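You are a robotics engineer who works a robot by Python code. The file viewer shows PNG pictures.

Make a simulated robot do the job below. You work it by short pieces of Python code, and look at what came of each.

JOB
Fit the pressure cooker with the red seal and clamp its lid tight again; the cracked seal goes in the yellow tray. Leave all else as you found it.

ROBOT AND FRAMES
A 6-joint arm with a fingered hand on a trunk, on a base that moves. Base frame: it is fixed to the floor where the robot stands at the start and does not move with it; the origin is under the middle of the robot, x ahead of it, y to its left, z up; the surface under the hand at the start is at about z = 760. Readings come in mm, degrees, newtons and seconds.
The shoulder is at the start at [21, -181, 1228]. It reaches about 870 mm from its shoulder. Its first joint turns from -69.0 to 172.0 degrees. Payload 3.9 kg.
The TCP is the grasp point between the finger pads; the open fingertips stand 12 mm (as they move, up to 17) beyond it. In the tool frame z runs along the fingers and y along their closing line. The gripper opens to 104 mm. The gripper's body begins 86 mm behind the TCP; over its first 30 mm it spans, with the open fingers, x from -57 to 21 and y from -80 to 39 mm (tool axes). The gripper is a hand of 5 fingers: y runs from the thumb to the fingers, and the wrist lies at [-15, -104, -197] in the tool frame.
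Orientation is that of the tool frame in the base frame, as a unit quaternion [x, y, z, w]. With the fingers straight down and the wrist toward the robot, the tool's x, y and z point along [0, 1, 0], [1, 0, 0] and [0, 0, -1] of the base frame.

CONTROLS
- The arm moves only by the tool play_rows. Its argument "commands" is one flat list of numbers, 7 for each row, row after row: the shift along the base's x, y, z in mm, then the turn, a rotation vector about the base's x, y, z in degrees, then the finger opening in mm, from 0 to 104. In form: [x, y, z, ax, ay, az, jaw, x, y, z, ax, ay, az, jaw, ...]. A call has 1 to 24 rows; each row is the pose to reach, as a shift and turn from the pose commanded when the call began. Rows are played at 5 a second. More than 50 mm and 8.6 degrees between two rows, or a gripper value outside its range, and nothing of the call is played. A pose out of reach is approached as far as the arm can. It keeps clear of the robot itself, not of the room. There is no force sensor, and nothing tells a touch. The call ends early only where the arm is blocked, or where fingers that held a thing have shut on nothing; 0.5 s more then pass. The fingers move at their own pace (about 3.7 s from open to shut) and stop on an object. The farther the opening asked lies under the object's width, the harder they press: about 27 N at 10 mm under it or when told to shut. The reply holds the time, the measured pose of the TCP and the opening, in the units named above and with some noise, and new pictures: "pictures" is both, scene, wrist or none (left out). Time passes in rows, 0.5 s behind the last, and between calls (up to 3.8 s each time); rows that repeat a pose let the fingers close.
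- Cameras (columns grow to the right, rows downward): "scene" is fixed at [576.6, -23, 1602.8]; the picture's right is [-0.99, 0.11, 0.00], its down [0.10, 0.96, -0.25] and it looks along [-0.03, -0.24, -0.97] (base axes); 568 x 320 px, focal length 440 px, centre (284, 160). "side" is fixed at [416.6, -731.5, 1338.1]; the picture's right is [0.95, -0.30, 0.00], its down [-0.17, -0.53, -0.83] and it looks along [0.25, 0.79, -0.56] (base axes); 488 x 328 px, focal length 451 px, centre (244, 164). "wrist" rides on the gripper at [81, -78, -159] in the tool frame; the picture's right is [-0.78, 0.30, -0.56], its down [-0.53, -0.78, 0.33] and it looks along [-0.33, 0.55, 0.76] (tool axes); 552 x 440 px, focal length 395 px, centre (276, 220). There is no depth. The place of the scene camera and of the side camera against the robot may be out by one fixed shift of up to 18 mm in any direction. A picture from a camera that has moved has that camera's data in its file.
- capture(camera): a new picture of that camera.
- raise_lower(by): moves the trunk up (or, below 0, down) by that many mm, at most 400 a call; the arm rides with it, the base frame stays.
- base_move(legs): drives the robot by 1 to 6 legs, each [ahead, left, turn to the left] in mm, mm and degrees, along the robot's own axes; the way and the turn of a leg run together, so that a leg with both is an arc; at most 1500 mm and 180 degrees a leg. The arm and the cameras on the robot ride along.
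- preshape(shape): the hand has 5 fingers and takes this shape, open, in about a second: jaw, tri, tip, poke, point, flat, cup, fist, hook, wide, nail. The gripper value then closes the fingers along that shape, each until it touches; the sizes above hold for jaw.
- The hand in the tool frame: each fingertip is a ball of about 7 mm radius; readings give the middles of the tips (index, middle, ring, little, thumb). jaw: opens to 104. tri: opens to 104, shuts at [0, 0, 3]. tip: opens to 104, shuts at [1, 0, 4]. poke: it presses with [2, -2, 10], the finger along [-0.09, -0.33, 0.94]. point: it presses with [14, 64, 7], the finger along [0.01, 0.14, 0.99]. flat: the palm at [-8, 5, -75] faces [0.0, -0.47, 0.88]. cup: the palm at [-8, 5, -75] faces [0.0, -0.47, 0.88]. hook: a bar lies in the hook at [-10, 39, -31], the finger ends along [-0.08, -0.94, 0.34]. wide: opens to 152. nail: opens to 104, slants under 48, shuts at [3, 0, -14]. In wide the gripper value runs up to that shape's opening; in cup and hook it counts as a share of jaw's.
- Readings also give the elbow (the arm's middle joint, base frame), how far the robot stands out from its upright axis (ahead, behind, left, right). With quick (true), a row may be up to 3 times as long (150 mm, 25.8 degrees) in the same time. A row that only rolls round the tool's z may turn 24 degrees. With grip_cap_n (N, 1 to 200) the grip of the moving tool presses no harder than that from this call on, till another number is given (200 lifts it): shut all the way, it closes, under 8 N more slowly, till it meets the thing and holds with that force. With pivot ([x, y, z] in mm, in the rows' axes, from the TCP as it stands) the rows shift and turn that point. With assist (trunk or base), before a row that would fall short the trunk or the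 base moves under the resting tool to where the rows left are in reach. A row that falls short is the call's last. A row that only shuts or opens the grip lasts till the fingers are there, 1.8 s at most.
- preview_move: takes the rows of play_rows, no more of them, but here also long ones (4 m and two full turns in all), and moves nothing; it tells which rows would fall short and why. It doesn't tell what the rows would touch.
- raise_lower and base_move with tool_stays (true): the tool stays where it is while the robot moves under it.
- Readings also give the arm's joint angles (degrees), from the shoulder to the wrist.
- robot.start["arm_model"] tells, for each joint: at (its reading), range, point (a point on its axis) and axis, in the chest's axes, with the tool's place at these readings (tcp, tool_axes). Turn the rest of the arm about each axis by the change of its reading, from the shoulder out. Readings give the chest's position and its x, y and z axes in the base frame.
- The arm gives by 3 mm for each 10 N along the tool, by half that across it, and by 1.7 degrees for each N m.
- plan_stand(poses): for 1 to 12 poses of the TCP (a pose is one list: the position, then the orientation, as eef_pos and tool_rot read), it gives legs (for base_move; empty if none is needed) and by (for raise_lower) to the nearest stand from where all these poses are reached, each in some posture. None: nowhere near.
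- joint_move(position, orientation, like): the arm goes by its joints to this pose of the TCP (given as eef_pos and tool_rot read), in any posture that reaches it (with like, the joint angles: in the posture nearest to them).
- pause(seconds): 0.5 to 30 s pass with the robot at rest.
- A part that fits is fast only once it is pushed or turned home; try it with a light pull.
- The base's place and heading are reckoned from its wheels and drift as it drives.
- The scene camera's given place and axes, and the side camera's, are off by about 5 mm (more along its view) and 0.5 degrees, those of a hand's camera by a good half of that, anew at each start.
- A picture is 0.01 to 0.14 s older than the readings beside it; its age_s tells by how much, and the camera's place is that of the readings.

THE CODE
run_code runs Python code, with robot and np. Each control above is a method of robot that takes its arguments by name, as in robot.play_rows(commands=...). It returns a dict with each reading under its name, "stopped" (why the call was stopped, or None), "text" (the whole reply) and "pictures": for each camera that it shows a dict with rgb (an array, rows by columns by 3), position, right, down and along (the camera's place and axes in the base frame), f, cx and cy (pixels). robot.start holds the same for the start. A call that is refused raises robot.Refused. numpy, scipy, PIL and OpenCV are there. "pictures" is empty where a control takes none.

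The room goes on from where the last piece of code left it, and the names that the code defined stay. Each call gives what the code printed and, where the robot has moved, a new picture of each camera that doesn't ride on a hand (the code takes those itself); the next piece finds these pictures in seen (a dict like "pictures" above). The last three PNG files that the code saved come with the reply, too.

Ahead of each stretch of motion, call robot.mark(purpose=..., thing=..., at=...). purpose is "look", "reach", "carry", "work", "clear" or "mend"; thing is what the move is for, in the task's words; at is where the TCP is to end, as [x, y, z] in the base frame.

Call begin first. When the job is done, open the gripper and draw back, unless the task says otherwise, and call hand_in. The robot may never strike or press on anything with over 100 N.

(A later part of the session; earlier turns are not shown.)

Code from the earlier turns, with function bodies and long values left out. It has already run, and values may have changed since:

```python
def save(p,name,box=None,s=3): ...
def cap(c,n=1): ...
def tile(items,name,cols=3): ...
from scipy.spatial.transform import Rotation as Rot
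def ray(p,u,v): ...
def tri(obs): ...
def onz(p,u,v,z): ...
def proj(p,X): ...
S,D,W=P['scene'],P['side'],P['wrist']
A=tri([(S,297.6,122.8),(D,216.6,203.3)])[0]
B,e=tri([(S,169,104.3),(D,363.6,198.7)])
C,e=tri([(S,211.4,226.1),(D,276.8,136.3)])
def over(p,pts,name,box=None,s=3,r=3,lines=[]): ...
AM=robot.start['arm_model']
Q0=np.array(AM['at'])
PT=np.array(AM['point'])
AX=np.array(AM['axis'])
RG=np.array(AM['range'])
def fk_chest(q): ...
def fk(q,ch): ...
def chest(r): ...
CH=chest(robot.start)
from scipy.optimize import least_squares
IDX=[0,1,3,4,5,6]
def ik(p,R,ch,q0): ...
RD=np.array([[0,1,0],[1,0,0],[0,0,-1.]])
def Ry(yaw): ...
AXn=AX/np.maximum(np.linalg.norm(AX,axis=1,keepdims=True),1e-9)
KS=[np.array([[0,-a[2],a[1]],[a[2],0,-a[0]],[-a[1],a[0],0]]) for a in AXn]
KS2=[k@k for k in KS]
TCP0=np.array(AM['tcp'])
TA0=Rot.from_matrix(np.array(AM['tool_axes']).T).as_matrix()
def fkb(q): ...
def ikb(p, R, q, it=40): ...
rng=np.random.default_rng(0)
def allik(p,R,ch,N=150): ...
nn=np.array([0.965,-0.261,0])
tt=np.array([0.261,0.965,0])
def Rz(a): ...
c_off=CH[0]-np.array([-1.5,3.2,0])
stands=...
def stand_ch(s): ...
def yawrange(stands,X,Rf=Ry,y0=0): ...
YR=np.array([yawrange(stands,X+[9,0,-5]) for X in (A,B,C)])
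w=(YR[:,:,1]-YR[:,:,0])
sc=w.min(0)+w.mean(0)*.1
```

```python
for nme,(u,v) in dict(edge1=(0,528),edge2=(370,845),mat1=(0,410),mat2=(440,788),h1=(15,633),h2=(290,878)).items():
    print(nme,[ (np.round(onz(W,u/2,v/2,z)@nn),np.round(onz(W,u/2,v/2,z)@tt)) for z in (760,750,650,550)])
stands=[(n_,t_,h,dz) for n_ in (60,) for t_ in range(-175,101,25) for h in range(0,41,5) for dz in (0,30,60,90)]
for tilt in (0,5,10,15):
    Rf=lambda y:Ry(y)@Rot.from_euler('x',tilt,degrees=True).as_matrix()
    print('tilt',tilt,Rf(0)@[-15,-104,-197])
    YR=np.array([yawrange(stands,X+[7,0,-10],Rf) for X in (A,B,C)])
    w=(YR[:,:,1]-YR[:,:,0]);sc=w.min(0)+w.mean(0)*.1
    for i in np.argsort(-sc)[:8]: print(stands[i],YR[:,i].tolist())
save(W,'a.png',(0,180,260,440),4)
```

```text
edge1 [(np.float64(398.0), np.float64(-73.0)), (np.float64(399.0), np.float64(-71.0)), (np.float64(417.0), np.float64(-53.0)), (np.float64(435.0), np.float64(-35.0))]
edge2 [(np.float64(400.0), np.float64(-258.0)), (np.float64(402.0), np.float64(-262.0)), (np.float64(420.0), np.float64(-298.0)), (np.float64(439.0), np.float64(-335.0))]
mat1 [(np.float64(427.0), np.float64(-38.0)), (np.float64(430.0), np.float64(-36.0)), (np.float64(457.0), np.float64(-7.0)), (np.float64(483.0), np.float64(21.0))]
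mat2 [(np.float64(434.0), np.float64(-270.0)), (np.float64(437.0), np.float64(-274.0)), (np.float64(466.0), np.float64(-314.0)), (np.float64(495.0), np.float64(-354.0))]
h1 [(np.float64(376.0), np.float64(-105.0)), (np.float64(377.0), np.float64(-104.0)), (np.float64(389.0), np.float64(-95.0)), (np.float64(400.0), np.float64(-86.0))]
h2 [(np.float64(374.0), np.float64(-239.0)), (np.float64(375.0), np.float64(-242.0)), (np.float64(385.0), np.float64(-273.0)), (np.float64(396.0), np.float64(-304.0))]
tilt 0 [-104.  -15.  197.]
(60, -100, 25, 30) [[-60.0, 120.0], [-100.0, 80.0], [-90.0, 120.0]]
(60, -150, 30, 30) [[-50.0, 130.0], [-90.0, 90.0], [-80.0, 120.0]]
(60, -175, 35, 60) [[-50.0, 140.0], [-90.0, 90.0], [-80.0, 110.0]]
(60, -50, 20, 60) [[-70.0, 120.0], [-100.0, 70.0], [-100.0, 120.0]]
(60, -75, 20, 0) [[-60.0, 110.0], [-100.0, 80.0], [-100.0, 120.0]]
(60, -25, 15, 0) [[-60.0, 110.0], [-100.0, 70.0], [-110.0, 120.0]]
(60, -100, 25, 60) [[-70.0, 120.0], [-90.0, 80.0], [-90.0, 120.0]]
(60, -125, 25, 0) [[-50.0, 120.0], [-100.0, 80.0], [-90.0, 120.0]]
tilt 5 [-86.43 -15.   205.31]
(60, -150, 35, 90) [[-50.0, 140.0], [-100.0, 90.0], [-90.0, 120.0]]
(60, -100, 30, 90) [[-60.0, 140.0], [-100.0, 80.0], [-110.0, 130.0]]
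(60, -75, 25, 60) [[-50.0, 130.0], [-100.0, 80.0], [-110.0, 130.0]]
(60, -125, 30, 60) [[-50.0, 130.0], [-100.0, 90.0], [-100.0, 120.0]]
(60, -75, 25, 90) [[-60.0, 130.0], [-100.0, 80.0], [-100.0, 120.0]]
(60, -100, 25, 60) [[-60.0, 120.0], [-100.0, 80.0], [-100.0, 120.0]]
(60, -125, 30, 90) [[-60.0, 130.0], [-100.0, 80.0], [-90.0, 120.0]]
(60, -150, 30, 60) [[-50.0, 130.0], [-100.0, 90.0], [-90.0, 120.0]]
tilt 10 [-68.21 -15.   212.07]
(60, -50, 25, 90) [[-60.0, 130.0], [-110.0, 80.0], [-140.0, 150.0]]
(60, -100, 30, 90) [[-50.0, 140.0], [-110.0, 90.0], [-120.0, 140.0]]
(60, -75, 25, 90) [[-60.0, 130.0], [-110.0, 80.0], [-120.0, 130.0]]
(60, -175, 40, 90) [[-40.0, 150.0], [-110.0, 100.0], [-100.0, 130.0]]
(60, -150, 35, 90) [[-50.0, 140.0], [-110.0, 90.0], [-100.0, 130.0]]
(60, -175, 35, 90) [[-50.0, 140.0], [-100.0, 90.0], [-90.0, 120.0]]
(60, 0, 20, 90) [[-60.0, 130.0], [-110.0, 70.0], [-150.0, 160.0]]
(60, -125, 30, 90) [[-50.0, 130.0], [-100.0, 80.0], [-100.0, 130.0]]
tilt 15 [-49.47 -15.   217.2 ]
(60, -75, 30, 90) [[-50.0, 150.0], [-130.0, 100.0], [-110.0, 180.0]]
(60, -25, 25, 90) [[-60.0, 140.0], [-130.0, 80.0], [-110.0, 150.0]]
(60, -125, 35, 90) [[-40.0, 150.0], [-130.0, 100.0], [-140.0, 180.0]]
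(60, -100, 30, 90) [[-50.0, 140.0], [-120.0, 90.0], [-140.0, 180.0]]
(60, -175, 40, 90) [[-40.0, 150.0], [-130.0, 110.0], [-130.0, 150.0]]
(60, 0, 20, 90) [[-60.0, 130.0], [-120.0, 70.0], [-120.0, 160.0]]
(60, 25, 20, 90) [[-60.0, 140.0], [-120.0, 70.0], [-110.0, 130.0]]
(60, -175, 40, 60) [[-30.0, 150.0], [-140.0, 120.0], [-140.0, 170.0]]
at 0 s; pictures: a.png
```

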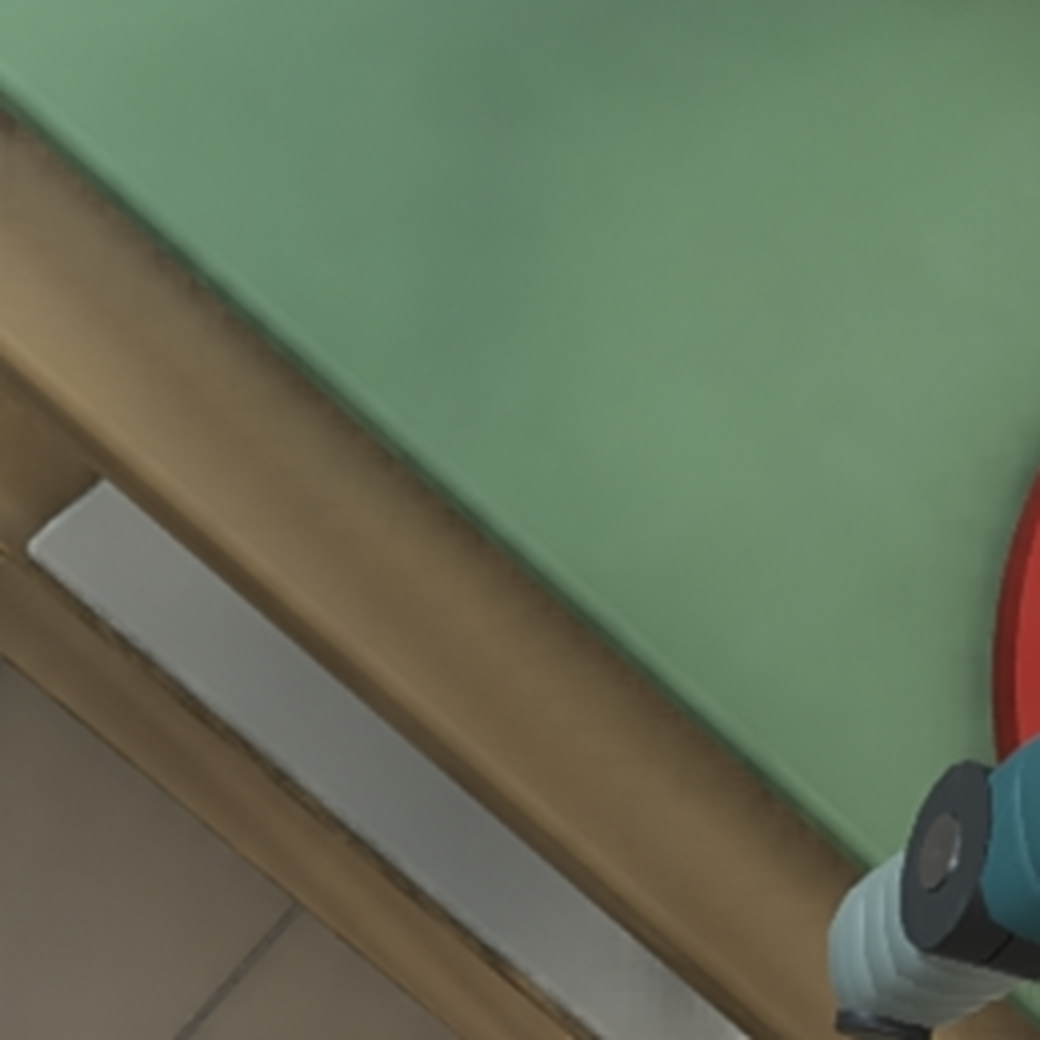

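```python
def yawrange(stands,X,Rf=Ry,y0=0,st=3,chs=None):
    if chs is None: chs=[stand_ch(s) for s in stands]
    cps=np.array([c[0] for c in chs]);cRs=np.array([c[1] for c in chs]);N=len(chs)
    p=np.einsum('nji,nj->ni',cRs,np.array(X)-cps)
    q0,e0=ikb(p,cRs.transpose(0,2,1)@Rf(y0),np.tile([40,10,0,80,0,-80,0.],(N,1)))
    res=[]
    for sg in(-1,1):
        q=q0;ok=(e0<1)&(q0[:,3]>15);r=np.zeros(N)+y0
        for y in range(st,151,st):
            q,e=ikb(p,cRs.transpose(0,2,1)@Rf(y0+sg*y),q,it=5)
            ok&=(e<1)&(q[:,3]>15);r[ok]=y0+sg*y
        res.append(r)
    return np.array(res).T.astype(int)
stands=[(n_,t_,h,dz) for n_ in (62,) for t_ in range(-175,-24,25) for h in range(15,36,5) for dz in (30,50,80)]
pts=[X+[7,0,-5] for X in (A,B,C)]+[[350,-430,775],[560,-490,790],[570,75,815],[470,-130,778],[575,-170,915]]
YR=np.array([yawrange(stands,X) for X in pts])
w=(YR[:3,:,1]-YR[:3,:,0]);sc=w.min(0)+w.mean(0)*.1
for i in np.argsort(-sc)[:25]: print(stands[i],YR[:,i].tolist())
print(onz(D,315,125,780),onz(D,360,126,780))
print('valves',tri([(S,261,152),(D,248.7,169.5)]),tri([(S,189,141.5),(D,322,167)]))
```

```text
(62, -150, 30, 50) [[-60, 132], [-99, 90], [-87, 117], [0, 0], [-126, 36], [0, 0], [-102, 144], [-75, 123]]
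(62, -125, 30, 80) [[-66, 138], [-99, 87], [-93, 120], [-114, 6], [-150, 120], [-51, 120], [-111, 150], [-78, 129]]
(62, -100, 25, 50) [[-66, 129], [-102, 84], [-96, 123], [0, 0], [-150, 120], [0, 0], [-105, 138], [-78, 117]]
(62, -175, 35, 80) [[-60, 141], [-96, 90], [-81, 117], [-105, 21], [-150, 150], [-33, 111], [-108, 150], [-75, 132]]
(62, -150, 30, 30) [[-54, 132], [-99, 93], [-87, 120], [0, 0], [0, 0], [0, 0], [-96, 138], [-69, 120]]
(62, -75, 25, 80) [[-69, 132], [-102, 81], [-102, 123], [0, 0], [-150, 96], [0, 0], [-114, 144], [-84, 123]]
(62, -125, 25, 30) [[-63, 123], [-96, 87], [-90, 117], [0, 0], [-120, 150], [0, 0], [-12, 132], [-75, 114]]
(62, -175, 30, 30) [[-57, 126], [-93, 90], [-78, 114], [-93, 3], [-108, 9], [0, 0], [-15, 138], [-72, 120]]
(62, -50, 20, 50) [[-69, 123], [-102, 78], [-108, 123], [0, 0], [-150, 96], [0, 0], [-111, 132], [-81, 114]]
(62, -75, 20, 30) [[-66, 120], [-99, 81], [-99, 120], [0, 0], [-141, 114], [0, 0], [-15, 126], [-81, 111]]
(62, -150, 30, 80) [[-69, 132], [-93, 87], [-81, 114], [-111, 24], [-150, 129], [-36, 111], [-114, 150], [-81, 126]]
(62, -125, 25, 50) [[-69, 123], [-96, 84], [-87, 117], [-102, 0], [-138, 132], [0, 0], [-24, 138], [-78, 117]]
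(62, -100, 25, 80) [[-72, 129], [-96, 81], [-93, 117], [-117, 9], [-150, 102], [0, 0], [-117, 147], [-84, 123]]
(62, -175, 30, 50) [[-63, 129], [-90, 87], [-75, 111], [-99, 15], [-120, 150], [0, 0], [-105, 144], [-75, 123]]
(62, -50, 20, 80) [[-78, 123], [-99, 75], [-102, 120], [-129, 0], [-150, 81], [0, 0], [-120, 141], [-90, 117]]
(62, -25, 15, 30) [[-72, 114], [-99, 75], [-108, 123], [0, 0], [-150, 87], [0, 0], [-27, 123], [-84, 105]]
(62, -75, 20, 50) [[-72, 120], [-96, 78], [-96, 117], [0, 0], [-150, 102], [0, 0], [-27, 132], [-84, 111]]
(62, -100, 20, 30) [[-69, 117], [-93, 81], [-90, 114], [0, 0], [-135, 123], [0, 0], [0, 126], [-81, 108]]
(62, -150, 25, 30) [[-66, 120], [-90, 84], [-78, 111], [-96, 3], [-117, 144], [0, 0], [0, 0], [-78, 114]]
(62, -150, 25, 50) [[-69, 120], [-90, 84], [-75, 108], [-102, 18], [-132, 141], [0, 0], [-6, 141], [-81, 117]]
(62, -25, 15, 50) [[-78, 114], [-99, 72], [-105, 120], [0, 0], [-150, 81], [0, 0], [-42, 126], [-87, 108]]
(62, -50, 15, 30) [[-75, 111], [-96, 75], [-99, 117], [0, 0], [-150, 96], [0, 0], [-9, 123], [-87, 102]]
(62, -100, 20, 50) [[-75, 117], [-93, 78], [-87, 114], [-108, 3], [-150, 111], [0, 0], [-9, 132], [-84, 111]]
(62, -125, 25, 80) [[-75, 126], [-90, 81], [-81, 111], [-114, 36], [-150, 111], [0, 0], [-120, 150], [-87, 123]]
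(62, -175, 30, 80) [[-72, 129], [-87, 84], [-72, 108], [-108, 33], [-150, 135], [-24, 102], [-120, 150], [-84, 129]]
[892.14 173.94 780.  ] [998.7  134.81 780.  ]
valves (array([ 591.82, -202.63,  953.16]), array([0.7, 0.7])) (array([ 699.81, -230.72,  954.02]), array([1.26, 1.26]))
at 0 s; pictures: none, as the robot has not moved
```

```python
robot.mark(purpose='reach',thing='near wing nut of the pressure cooker',at=[493,-219,1014])
r=robot.raise_lower(by=75);print(r['text'])
d=nn*60+tt*(-135);th=30
leg=Rz(-th/2)@d/np.sinc(th/2/180)
print(d,leg)
if r['eef_pos'][2]>1000:
    r=robot.base_move(legs=[[float(leg[0]),float(leg[1]),th]]);print(r['text'])
W1=cap('wrist',4);save(W1,'c.png',s=2)
```

```text
time: 1.5
eef_pos: [368.9, -298.5, 1013.6]
tool_rot: [0.707, 0.707, 0.001, -0.002]
opening: 103.7
shape: jaw
fingertips: [[6.6, 58.1, 2.8], [-11.1, 59.4, 3.5], [-28.3, 59.4, 0.0], [-42.8, 56.5, -19.8], [0.5, -59.4, 1.6]]
joint angles: [-32.2, 90.9, 0.0, 141.6, 25.5, -54.1, 75.2]
elbow: [40.7, -510.1, 1293.7]
trunk travel left (down, up): [-408.0, 50.0]
robot x, y, heading: [-1.5, 3.2, 0.0]
stands out: [444.0, 284.0, 284.0, 585.0]
chest position: [-28.3, -4.6, 1305.7]
chest axes: [[1.0, 0.0, -0.0074], [0.0, 1.0, 0.0036], [0.0074, -0.0036, 1.0]]
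[  22.66 -145.94    0.  ] [ -16.06 -148.52    0.  ]
time: 3.6
eef_pos: [488.6, -214.3, 1014.6]
tool_rot: [0.498, 0.867, -0.001, 0.0]
opening: 103.7
shape: jaw
fingertips: [[6.6, 58.1, 2.8], [-11.1, 59.4, 3.5], [-28.3, 59.4, 0.0], [-42.8, 56.5, -19.8], [0.5, -59.4, 1.6]]
joint angles: [-32.1, 91.2, 0.0, 141.9, 25.6, -54.3, 75.4]
elbow: [318.0, -567.2, 1297.4]
trunk travel left (down, up): [-408.0, 50.0]
robot x, y, heading: [23.8, -145.1, 30.2]
stands out: [444.0, 301.0, 284.0, 583.0]
chest position: [1.2, -162.0, 1304.5]
chest axes: [[0.8642, 0.5032, -0.0074], [-0.5031, 0.8642, 0.0022], [0.0075, 0.0019, 1.0]]
at 4 s; pictures: scene, side, c.png
```

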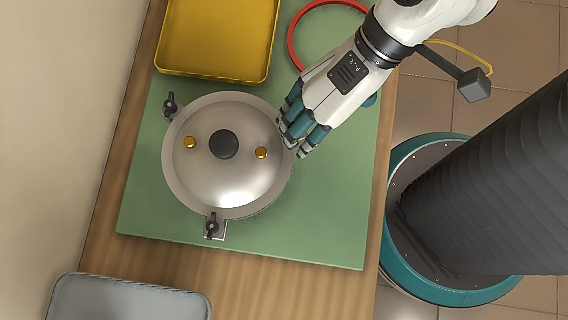

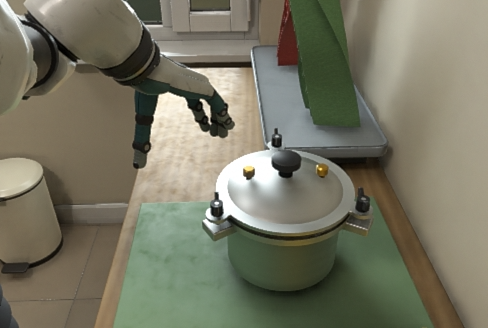

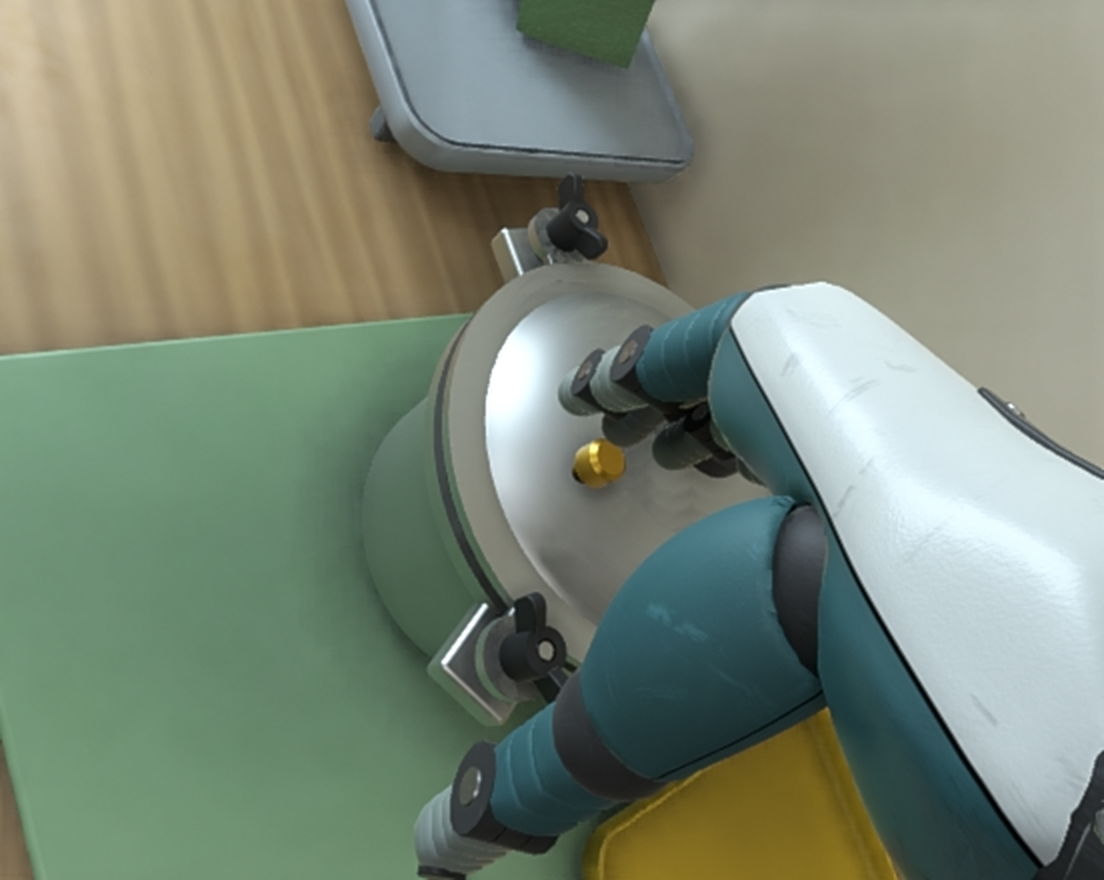

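```python
last=r;CH=chest(r)
print(tri([(W,283.1,55.3),(W1,273,325.3)]),tri([(D,216.6,203.3),(W1,273,325.3)]))
for z in (930,935,940): print(z,onz(W1,273,325.3,z),onz(W1,291,108.3,z),np.linalg.norm(onz(W1,273,325.3,z)-onz(W1,291,108.3,z)))
print(C-A)
qn=np.array(r['joint angles']);print(fk(qn,CH)[0])
print(allik(np.array(r['eef_pos']),Ry(30),CH,400))
for z in (1015,990,935):
    print(z,allik(np.array([536,-253,z]),Ry(0),CH,400))
for X in pts: print(X,yawrange(None,X,chs=[CH]))
qt=[q for q in allik(np.array([536,-253,990]),Ry(0),CH,400) if q[1]<60 and q[5]<0][0]
for s in np.linspace(0,1,11):
    p,R,pp=fk(qn+(qt-qn)*s,CH);print(p,R[:,2],pp[3])
```

```text
(array([ 533.48, -251.93,  929.63]), array([0.57, 0.57])) (array([ 528.1 , -249.81,  939.45]), array([0.51, 0.51]))
930 [ 533.41 -252.42  930.  ] [ 676.52 -105.95  930.  ] 204.77420458598797
935 [ 530.28 -251.06  935.  ] [ 670.46 -107.59  935.  ] 200.57801186906192
940 [ 527.15 -249.7   940.  ] [ 664.4  -109.24  940.  ] 196.38181915213602
[147.55 148.51  -0.17]
[ 488.52 -212.4  1016.94]
[array([  -8.1 ,   81.62,    0.  ,  126.5 , -126.21,   59.18, -136.48]), array([ -8.76,  44.66,   0.  , 142.4 ,  29.11, -87.14,  34.11]), array([ -34.56,  140.7 ,    0.  ,  131.92, -156.76,   29.87,  -58.11]), array([-32.09,  89.87,   0.  , 141.76,  25.4 , -54.66,  74.69])]
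1015 [array([   1.23,   31.47,    0.  ,  133.51,    9.64, -102.28,   43.46]), array([   1.09,   70.12,    0.  ,  123.18, -138.74,   82.96, -119.36]), array([ -37.15,  141.8 ,    0.  ,  122.54, -134.94,   37.66,  -53.76]), array([-36.19, 104.61,   0.  , 136.71,  26.54, -62.52, 110.71])]
990 [array([ -1.42,  29.05,   0.  , 131.19,   6.73, -97.81,  42.15]), array([  -1.46,   66.88,    0.  ,  122.14, -142.6 ,   81.27, -120.43]), array([-42.94, 108.74,   0.  , 134.03,  21.16, -58.81, 118.22]), array([ -43.78,  146.68,    0.  ,  122.2 , -142.97,   37.6 ,  -41.06])]
935 [array([ -5.9 ,  24.06,   0.  , 125.01,   1.43, -87.77,  39.92]), array([-56.76, 118.51,   0.  , 126.82,  10.13, -52.9 , 136.26]), array([  -5.79,   58.79,    0.  ,  118.61, -150.84,   77.1 , -124.14])]
[ 536.59 -248.41  933.49] [[-66 135]]
[ 738.79 -301.65  933.84] [[-90  81]]
[684.13 -99.9  933.32] [[-81 111]]
[350, -430, 775] [[-111    6]]
[560, -490, 790] [[-150  111]]
[570, 75, 815] [[-42 114]]
[470, -130, 778] [[-111  150]]
[575, -170, 915] [[-81 129]]
[ 488.52 -212.4  1016.94] [ 0. -0. -1.] [ 316.03 -566.25 1295.74]
[ 508.73 -224.92 1023.51] [ 0.06 -0.   -1.  ] [ 300.65 -573.87 1266.07]
[ 525.17 -237.77 1028.05] [ 0.11 -0.01 -0.99] [ 286.31 -576.39 1234.93]
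[ 537.84 -250.06 1030.21] [ 0.14 -0.01 -0.99] [ 273.26 -573.76 1203.  ]
[ 546.84 -260.9  1029.83] [ 0.16 -0.02 -0.99] [ 261.67 -565.97 1170.97]
[ 552.35 -269.39 1026.95] [ 0.16 -0.03 -0.99] [ 251.65 -553.16 1139.58]
[ 554.59 -274.71 1021.81] [ 0.15 -0.03 -0.99] [ 243.23 -535.51 1109.53]
[ 553.82 -276.17 1014.85] [ 0.13 -0.03 -0.99] [ 236.34 -513.32 1081.49]
[ 550.31 -273.22 1006.71] [ 0.1  -0.03 -0.99] [ 230.88 -486.97 1056.12]
[ 544.3  -265.53  998.13] [ 0.05 -0.02 -1.  ] [ 226.66 -456.92 1034.  ]
[ 536.   -252.98  989.97] [-0. -0. -1.] [ 223.43 -423.69 1015.62]
at 4 s; pictures: none, as the robot has not moved
```

```python
robot.mark(purpose='reach',thing='near wing nut',at=[535,-253,927])
r=robot.preshape(shape='tri');print(r['fingertips'],r['opening'])
r=robot.joint_move(position=[535,-253,988],orientation=Rot.from_matrix(Ry(0)).as_quat().tolist(),like=[float(x) for x in qt]);print(r['text'])
last=r
W2=cap('wrist',4);save(W2,'c.png',s=2)
```

```text
[[8.3, 57.7, 3.4], [-9.1, 58.5, 4.2], [-26.0, -7.0, -50.4], [-36.6, -9.0, -55.7], [0.5, -59.4, 1.6]] 102.4
time: 8.3
eef_pos: [534.9, -252.2, 988.8]
tool_rot: [0.707, 0.707, 0.0, -0.002]
opening: 102.4
shape: tri
fingertips: [[8.3, 57.7, 3.4], [-9.1, 58.5, 4.2], [-25.1, -7.6, -55.0], [-36.5, -7.4, -61.9], [0.7, -60.0, 1.9]]
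joint angles: [-0.6, 26.9, 0.0, 131.2, 5.2, -98.8, 40.5]
elbow: [221.0, -413.2, 1009.5]
trunk travel left (down, up): [-408.0, 50.0]
robot x, y, heading: [23.8, -145.2, 30.2]
stands out: [454.0, 301.0, 284.0, 415.0]
chest position: [1.2, -163.5, 1306.3]
chest axes: [[0.8644, 0.5027, -0.0075], [-0.5027, 0.8644, 0.0028], [0.0079, 0.0013, 1.0]]
at 8 s; pictures: scene, side, c.png
```

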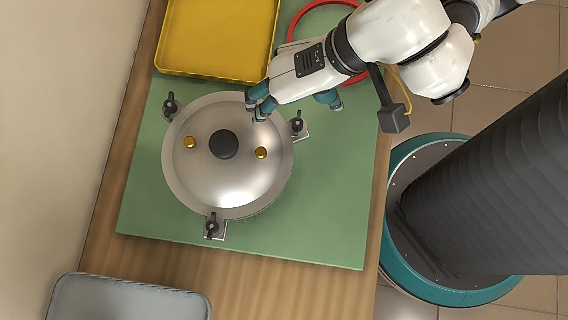

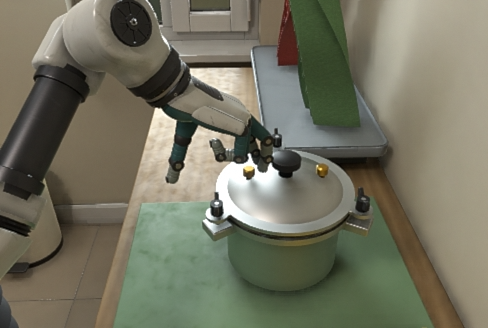

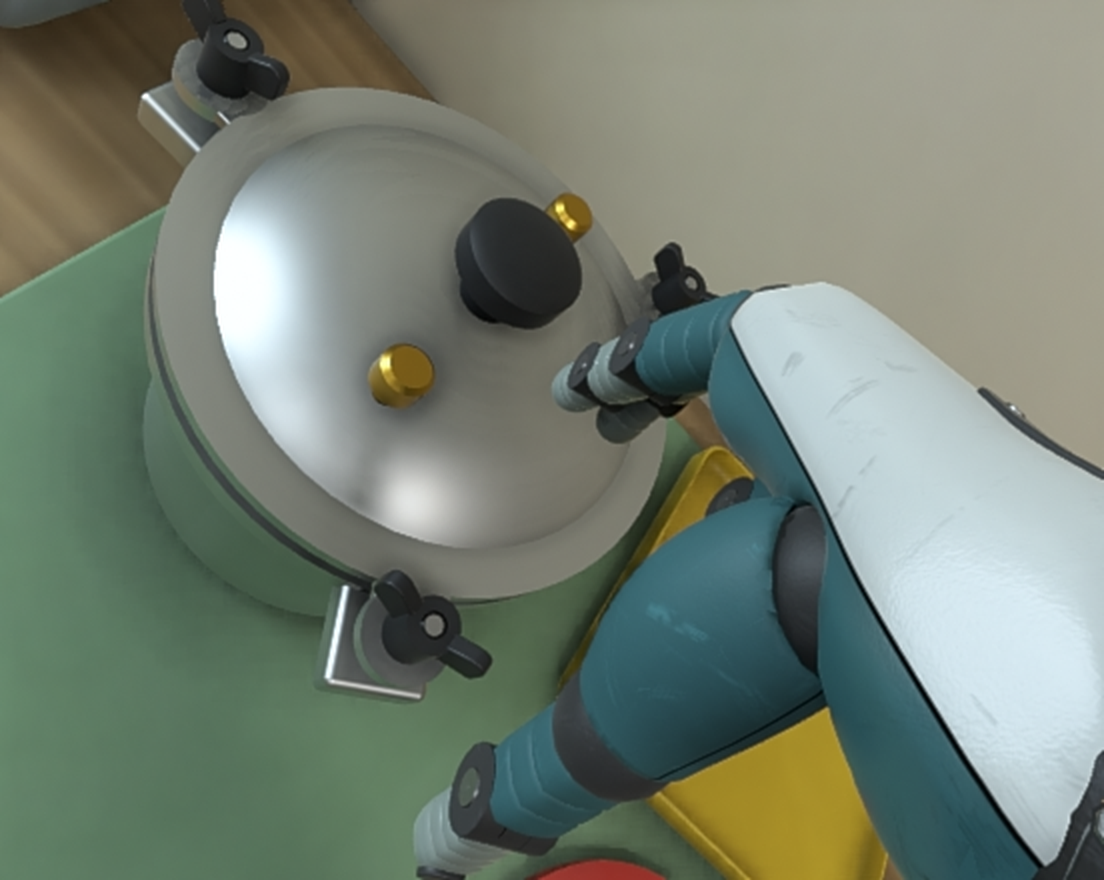

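```python
import cv2
from scipy import ndimage as ndi
def blob(p,u,v,r):
    g=p['rgb'].astype(float).mean(2)
    for it in range(4):
        yy,xx=np.mgrid[0:g.shape[0],0:g.shape[1]]
        m=(xx+.5-u)**2+(yy+.5-v)**2<r*r
        lo=np.percentile(g[m],15);hi=np.median(g[(xx+.5-u)**2+(yy+.5-v)**2<max(r*r*.2,1.2)])
        w=np.clip((g-lo)/(hi-lo)*1.5-.3,0,1)*m
        u,v=(w*(xx+.5)).sum()/w.sum(),(w*(yy+.5)).sum()/w.sum()
    return round(u,2),round(v,2)
OBS=[('S',S,'A',297.6,122.8,3.5),('S',S,'B',169,104.3,3.5),('S',S,'C',211.4,226.1,3.5),
('D',D,'A',216.6,203.3,3),('D',D,'B',363.6,198.7,3),('D',D,'C',276.8,136.3,2.3),
('W0',W,'A',283.1,55.3,6),('W',W1,'A',273,325.3,6),('W',W1,'C',291,108.3,5),('W',W2,'A',217,312.5,7),('W',W2,'B',345.7,142,4),('W',W2,'C',118.3,20.3,6.5)]
OBS=[(a,p,n)+blob(p,u,v,r) for a,p,n,u,v,r in OBS]
print([(o[0],)+o[2:] for o in OBS])
tile([(W2,(150,275,255,360),7),(W2,(265,155,370,240),7),(W2,(190,355,295,440),7),(W2,(210,90,315,175),7)],'a.png',2)
S2=cap('scene',4);D2=cap('side',4)
def tipsw(r): return Rot.from_quat(r['tool_rot']).apply(r['fingertips'])+r['eef_pos']
over(S2,tipsw(last),'b.png',(230,70,360,135),10,r=50);over(D2,tipsw(last),'c.png',(155,125,285,195),10,r=52)
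```

```text
[('S', 'A', np.float64(297.71), np.float64(122.83)), ('S', 'B', np.float64(169.26), np.float64(104.37)), ('S', 'C', np.float64(211.56), np.float64(226.11)), ('D', 'A', np.float64(216.75), np.float64(203.3)), ('D', 'B', np.float64(363.66), np.float64(199.12)), ('D', 'C', np.float64(276.97), np.float64(136.36)), ('W0', 'A', np.float64(282.91), np.float64(55.39)), ('W', 'A', np.float64(273.01), np.float64(325.37)), ('W', 'C', np.float64(291.32), np.float64(108.21)), ('W', 'A', np.float64(216.92), np.float64(312.68)), ('W', 'B', np.float64(345.68), np.float64(141.57)), ('W', 'C', np.float64(118.19), np.float64(20.35))]
at 8 s; pictures: a.png, b.png, c.png
```

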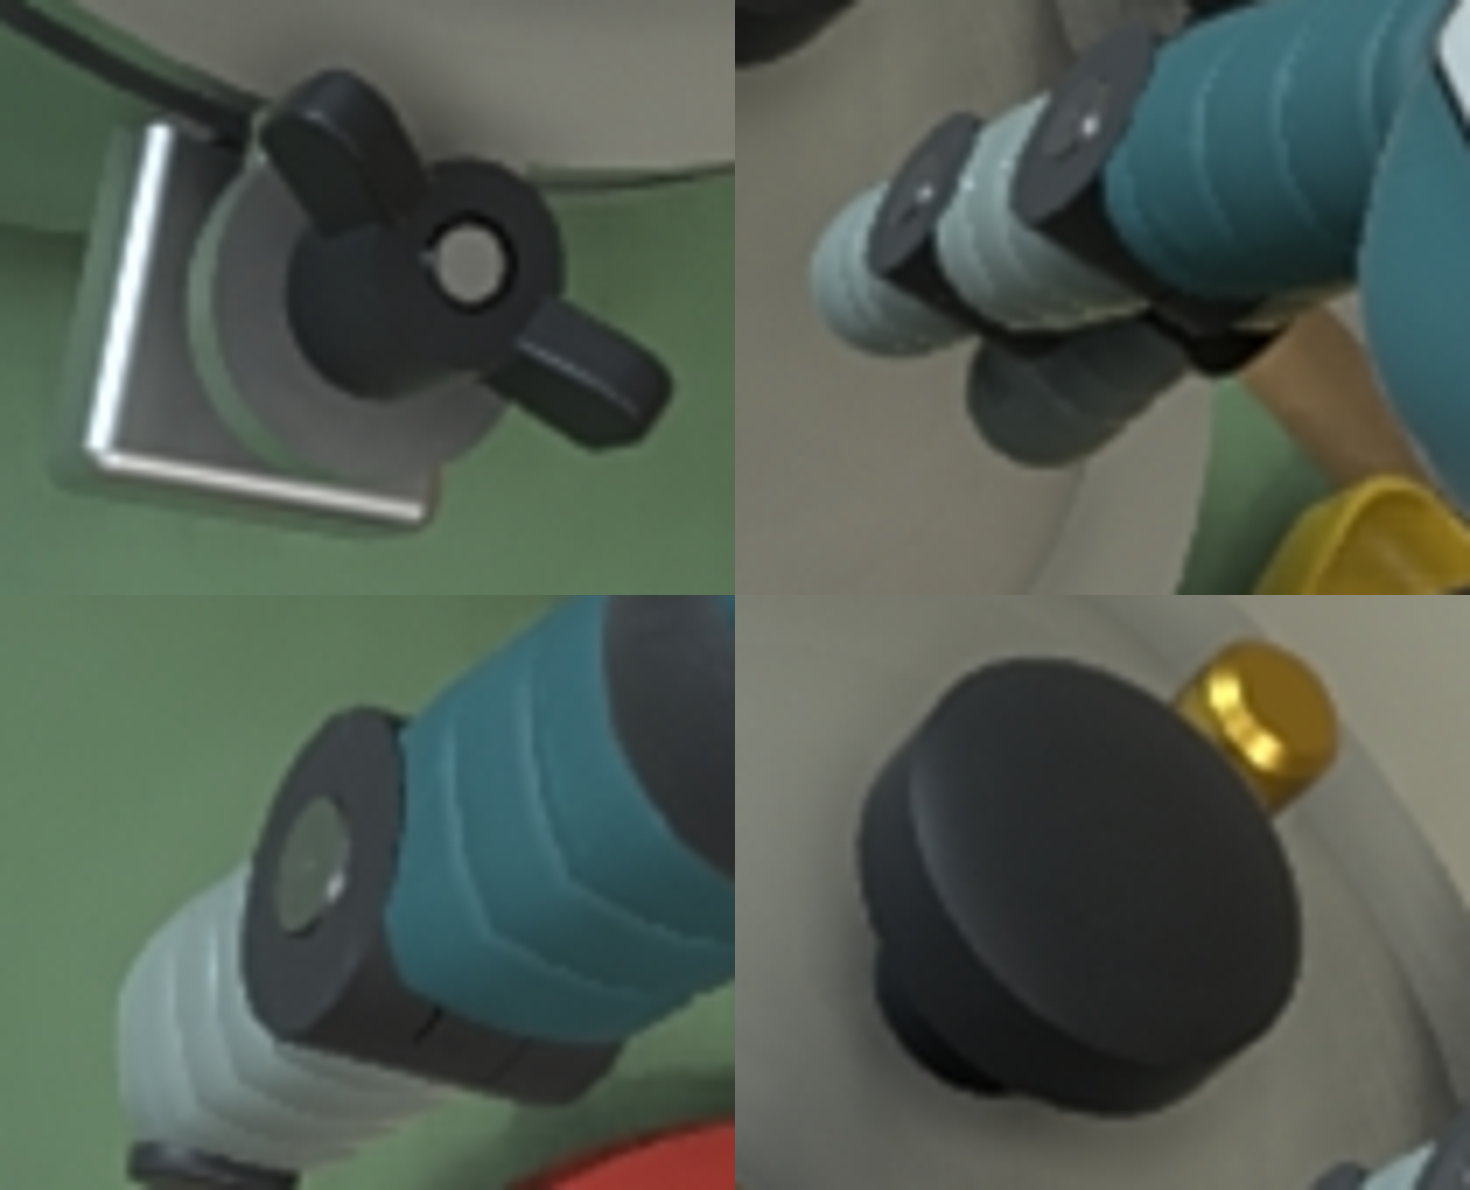

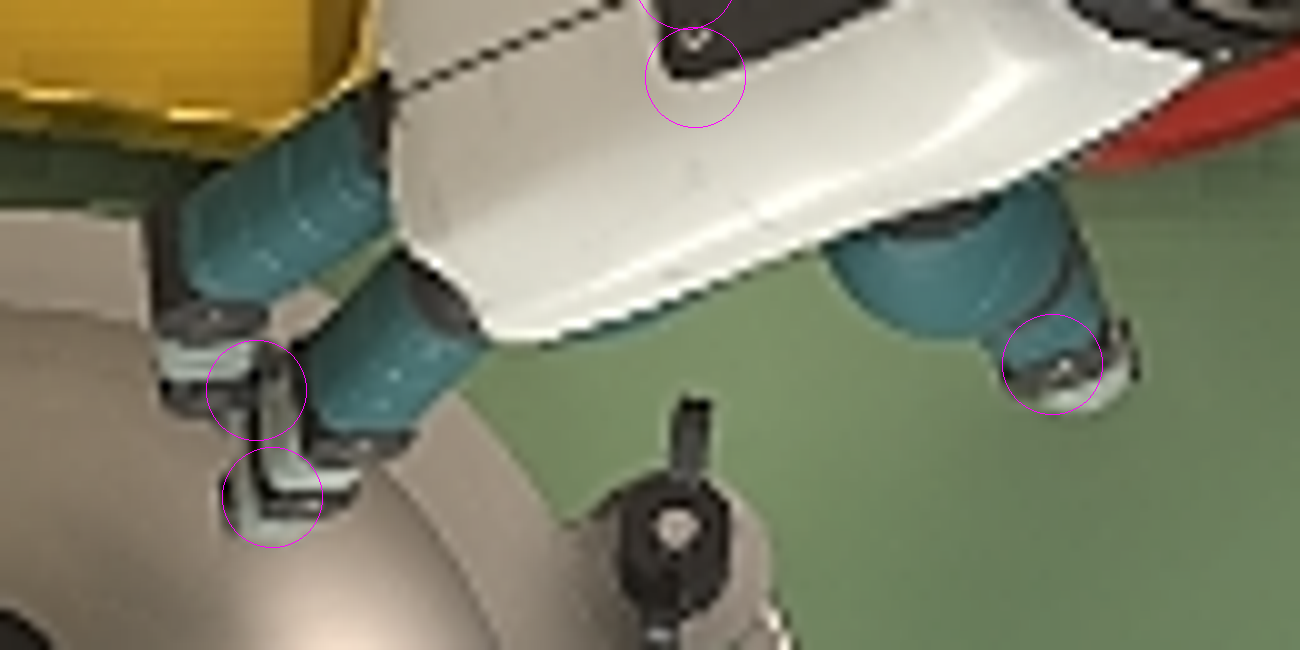

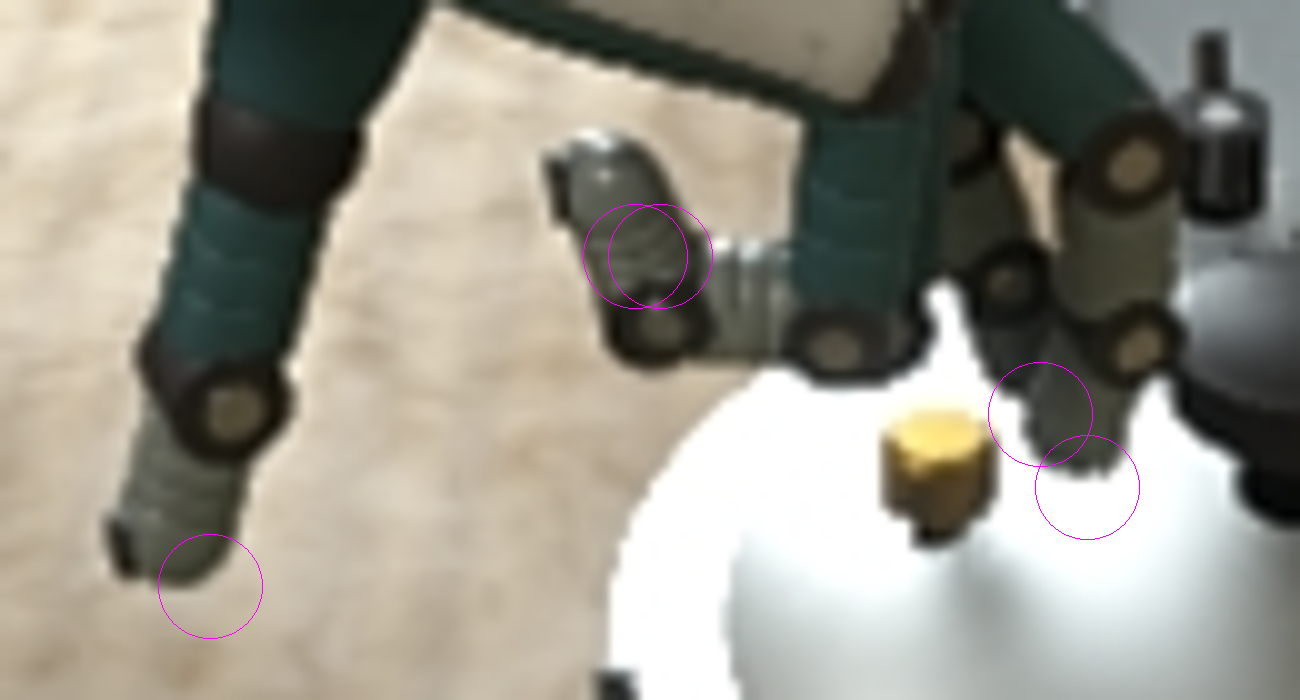

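```python
def corr(p,c):
    M=np.array([p['right'],p['down'],p['along']]).T
    M=Rot.from_matrix(M).as_matrix()
    q=dict(p);q['position']=p['position']+M@c[:3]
    M=M@Rot.from_rotvec(np.radians(c[3:])).as_matrix()
    q['right'],q['down'],q['along']=M.T
    return q
T2=tipsw(last)
KN=[('W',W2,T2[0],287.9,194.6,1.5),('W',W2,T2[1],309,211,1.5),('D',D,T2[4],172.5,178.2,2),('D',D,T2[1],262.8,167.3,1),('S',S,T2[0],257.5,119.7,1),('S',S,T2[4],338,106,2)]
def studs(x):
    return {n:np.array([x[0]+x[3]*np.cos(np.radians(x[4]+a)),x[1]+x[3]*np.sin(np.radians(x[4]+a)),x[2]]) for n,a in zip('ABC',(0,120,240))}
def bundle():
    def f(x):
        st=studs(x);c=dict(S=x[5:11],D=x[11:17],W=x[17:23],W0=x[17:23]);e=[]
        for a,p,n,u,v in OBS: e+=list((proj(corr(p,c[a]),st[n])-[u,v])/dict(S=.25,D=.25,W=1,W0=5)[a])
        for a,p,X,u,v,s in KN: e+=list((proj(corr(p,c[a]),X)-[u,v])/s)
        e+=list(c['S']/[10,10,12,.4,.4,.4])+list(c['D']/[10,10,12,.4,.4,.4])+list(c['W']/[2,2,3,.25,.25,.25])
        e+=list(((corr(S,c['S'])['position']-S['position'])-(corr(D,c['D'])['position']-D['position']))/6)
        return np.array(e)
    s=least_squares(f,np.r_[650,-220,930,121,195,np.zeros(18)])
    print(s.x,'\nsd',np.sqrt(np.diag(np.linalg.inv(s.jac.T@s.jac)))[:5],'\nres',s.fun)
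    return s.x
bx=bundle();ST=studs(bx);print(ST)
CS,CD,CW=bx[5:11],bx[11:17],bx[17:23]
def circ(c,r,z=None,n=60):
    a=np.linspace(0,2*np.pi,n+1);return np.c_[c[0]+r*np.cos(a),c[1]+r*np.sin(a),np.full(n+1,c[2] if z is None else z)]
def nutlines(X,ang):
    u=Rz(ang)@[0,1,0];L=[circ(X,8.5),circ(X,8.5,X[2]-17)]
    for s in(1,-1): L.append(np.array([X+s*u*a+[0,0,b] for a,b in((8.5,0),(18,5),(22,2),(21,-6),(8.5,-12))]))
    return L
over(corr(W2,CW),[ST['A']],'a.png',(150,275,255,360),10,lines=nutlines(ST['A'],0))
Dc=corr(D,CD);Sc=corr(S,CS)
PC=np.r_[bx[:3]]
L=[circ(PC,103,PC[2]-17),circ(PC,23,PC[2]+30),circ(PC,23,PC[2]+17)]+sum([nutlines(ST[k],0) for k in ST],[])
over(corr(W2,CW),[],'b.png',(50,0,380,360),3,lines=L);over(Dc,[],'c.png',(190,120,390,300),6,lines=L)
```

```text
[ 647.12 -220.41  930.37  119.7   195.3    -1.56    0.06   14.58    0.15   -0.     -0.12    3.25    8.69    7.11    0.01   -0.02   -0.16   -0.52
    0.39   -2.86    0.06   -0.02    0.19] 
sd [0.96 0.67 1.11 0.7  0.2 ] 
res [-0.02  0.14 -0.22  0.14  0.19 -0.37  0.36 -0.03  0.08 -0.01 -0.21  0.05  0.23  0.53 -0.4  -0.35 -0.04 -0.65 -0.25  0.47  0.37  0.48  0.22 -0.28
 -0.35  0.25  0.44 -0.08  0.18 -0.57 -1.05  0.2   0.27  0.17 -0.19  0.24 -0.16  0.01  1.22  0.37 -0.   -0.31  0.32  0.87  0.59  0.02 -0.06 -0.4
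 -0.26  0.19 -0.95  0.26 -0.07  0.78 -0.37 -0.61 -0.5 ]
{'A': array([ 531.66, -252.01,  930.37]), 'B': array([ 732.21, -304.61,  930.37]), 'C': array([ 677.48, -104.63,  930.37])}
at 8 s; pictures: a.png, b.png, c.png
```

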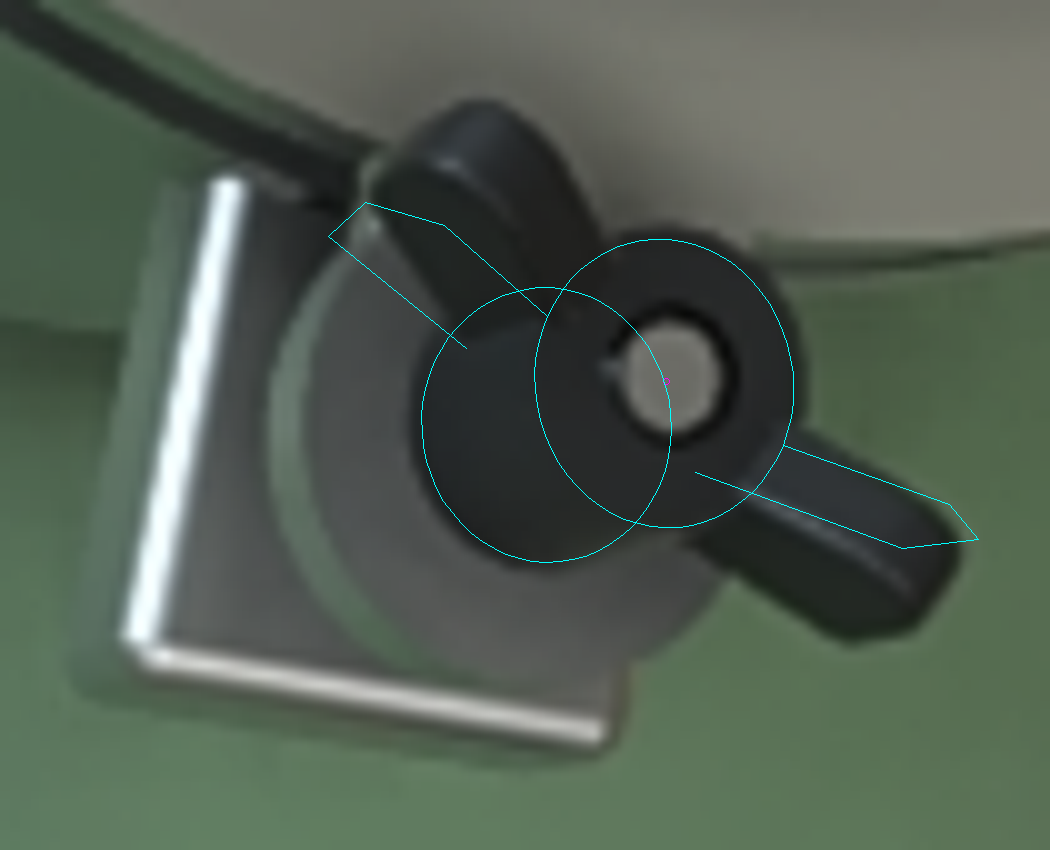

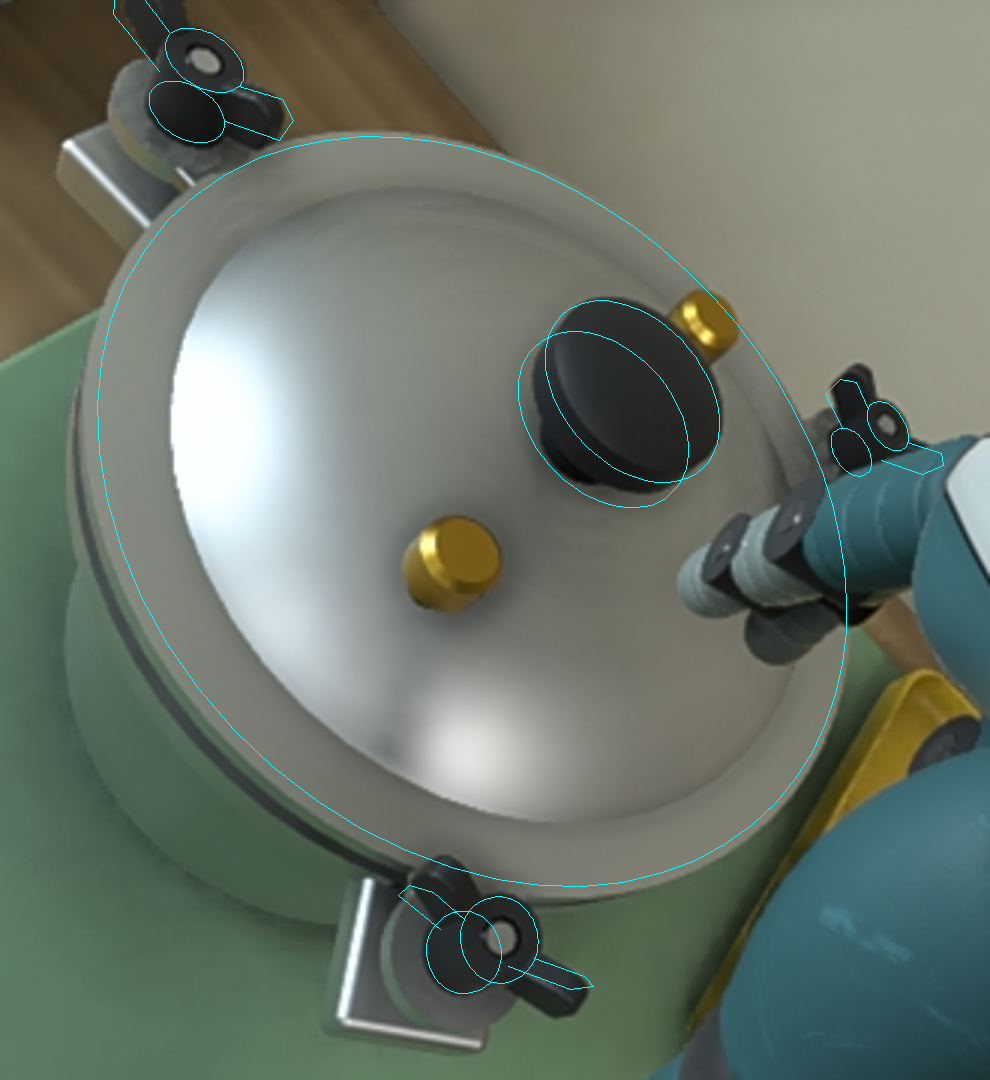

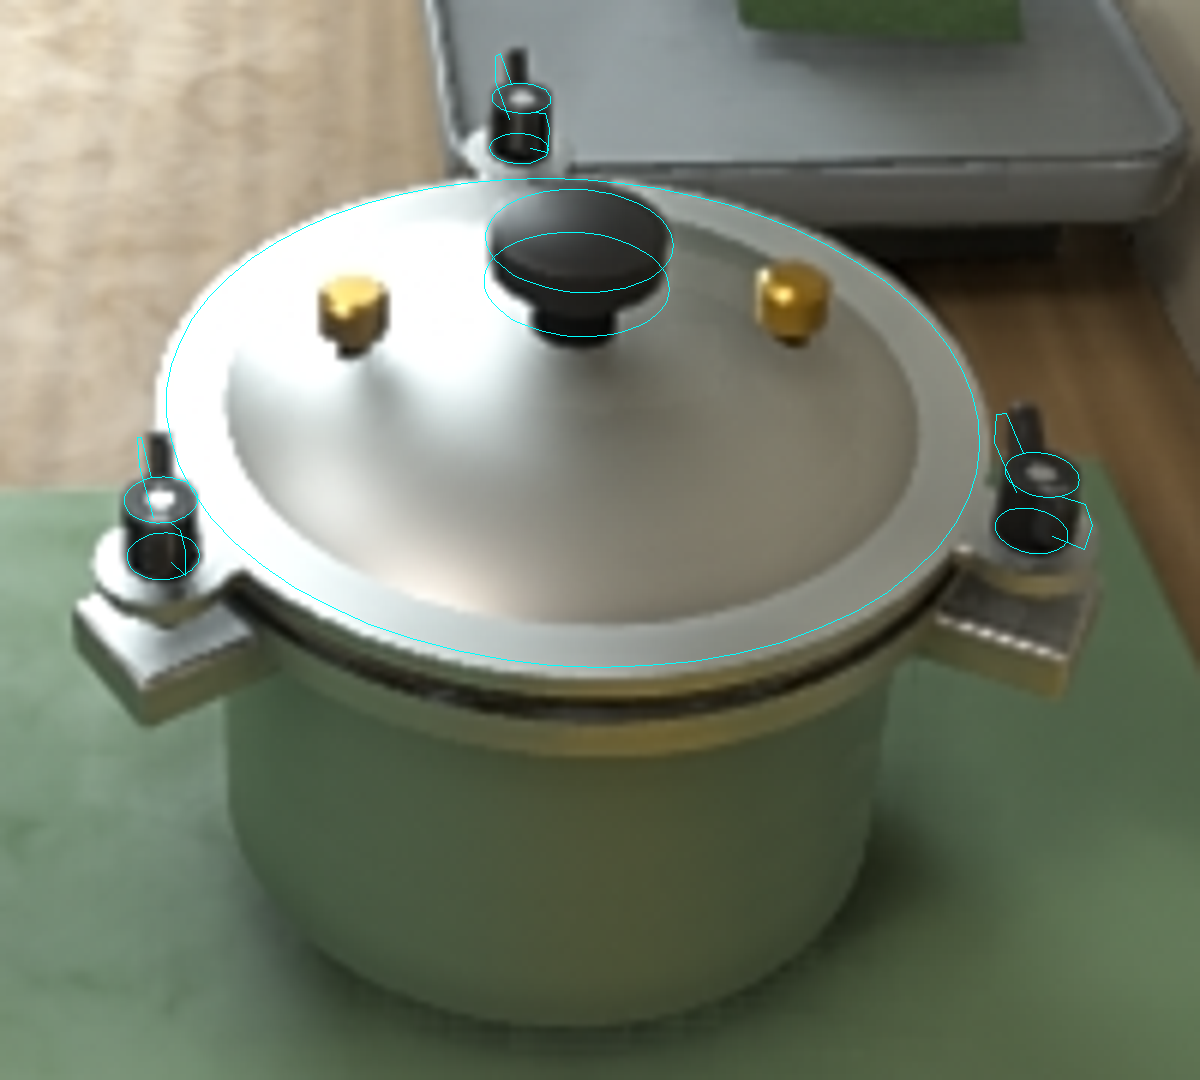

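```python
cmd=dict(p=np.array([535,-253,988.]),R=Ry(0),j=104)
def yaw_of(R): return np.degrees(np.arctan2(R[1,1],R[0,1]))
def Rm(r): return Rot.from_quat(r['tool_rot']).as_matrix()
def rep(r):
    R=Rm(r)
    print('t',r['time'],'p',r['eef_pos'],'err',np.array(r['eef_pos'])-cmd['p'],'yaw %.1f'%yaw_of(R),'rerr',np.degrees(Rot.from_matrix(R@cmd['R'].T).as_rotvec()),'open',r['opening'],'stop',r['stopped'])
    print('   tips',[r['fingertips'][i] for i in (0,1,4)],'q',r['joint angles'],'chz',r['chest position'][2])
def rows_of(poses):
    out=[]
    for p,R,j in poses:
        out+=list(np.array(p)-cmd['p'])+list(np.degrees(Rot.from_matrix(R@cmd['R'].T).as_rotvec()))+[j]
    return [float(x) for x in out]
def play(poses,quiet=False,**kw):
    global last
    for i in range(0,len(poses),24):
        ch=poses[i:i+24]
        r=robot.play_rows(commands=rows_of(ch),**kw);last=r
        cmd.update(p=np.array(ch[-1][0],float),R=ch[-1][1],j=ch[-1][2])
        if not quiet or r['stopped']: rep(r)
        if r['stopped']:
            print(r['text']);raise RuntimeError('stopped')
    return r
def seg(a,b,n=None,v=35,w=8,ease=True,jnow=False):
    # a,b: (p,yaw,jaw)
    pa,pb=np.array(a[0],float),np.array(b[0],float)
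    if n is None: n=int(np.ceil(max(np.linalg.norm(pb-pa)/v,abs(b[1]-a[1])/w,1)))+(1 if ease else 0)
    st=np.ones(n)
    if ease and n>2: st[0]=st[-1]=.5
    s=np.cumsum(st)/st.sum()
    return [(pa+(pb-pa)*k,Ry(a[1]+(b[1]-a[1])*k),b[2] if jnow else a[2]+(b[2]-a[2])*k) for k in s]
def cur(): return (cmd['p'].copy(),yaw_of(cmd['R']),cmd['j'])
gA=ST['A']+[0,0,-2.5]
robot.mark(purpose='reach',thing='near wing nut',at=gA.tolist())
m=(gA+[0,0,18],-15,40)
play(seg(cur(),m,n=10,jnow=True,ease=False)+seg(m,(gA,-15,40),n=4,ease=False))
W3=cap('wrist',4)
print(proj(corr(W3,CW),ST['A']))
over(corr(W3,CW),list(ST.values())+list(tipsw(last)),'c.png',s=2.5)
```

```text
t 11.4 p [532.3, -251.4, 928.6] err [0.64 0.61 0.73] yaw -15.0 rerr [ 0.09  0.07 -0.02] open 39.8 stop None
   tips [[9.0, 26.7, 4.8], [-8.9, 26.9, 4.2], [0.3, -27.8, 2.7]] q [-1.6, 13.1, 0.0, 121.5, -13.8, -93.6, 44.6] chz 1306.3
[273.92 289.09]
at 11 s; pictures: scene, side, c.png
```

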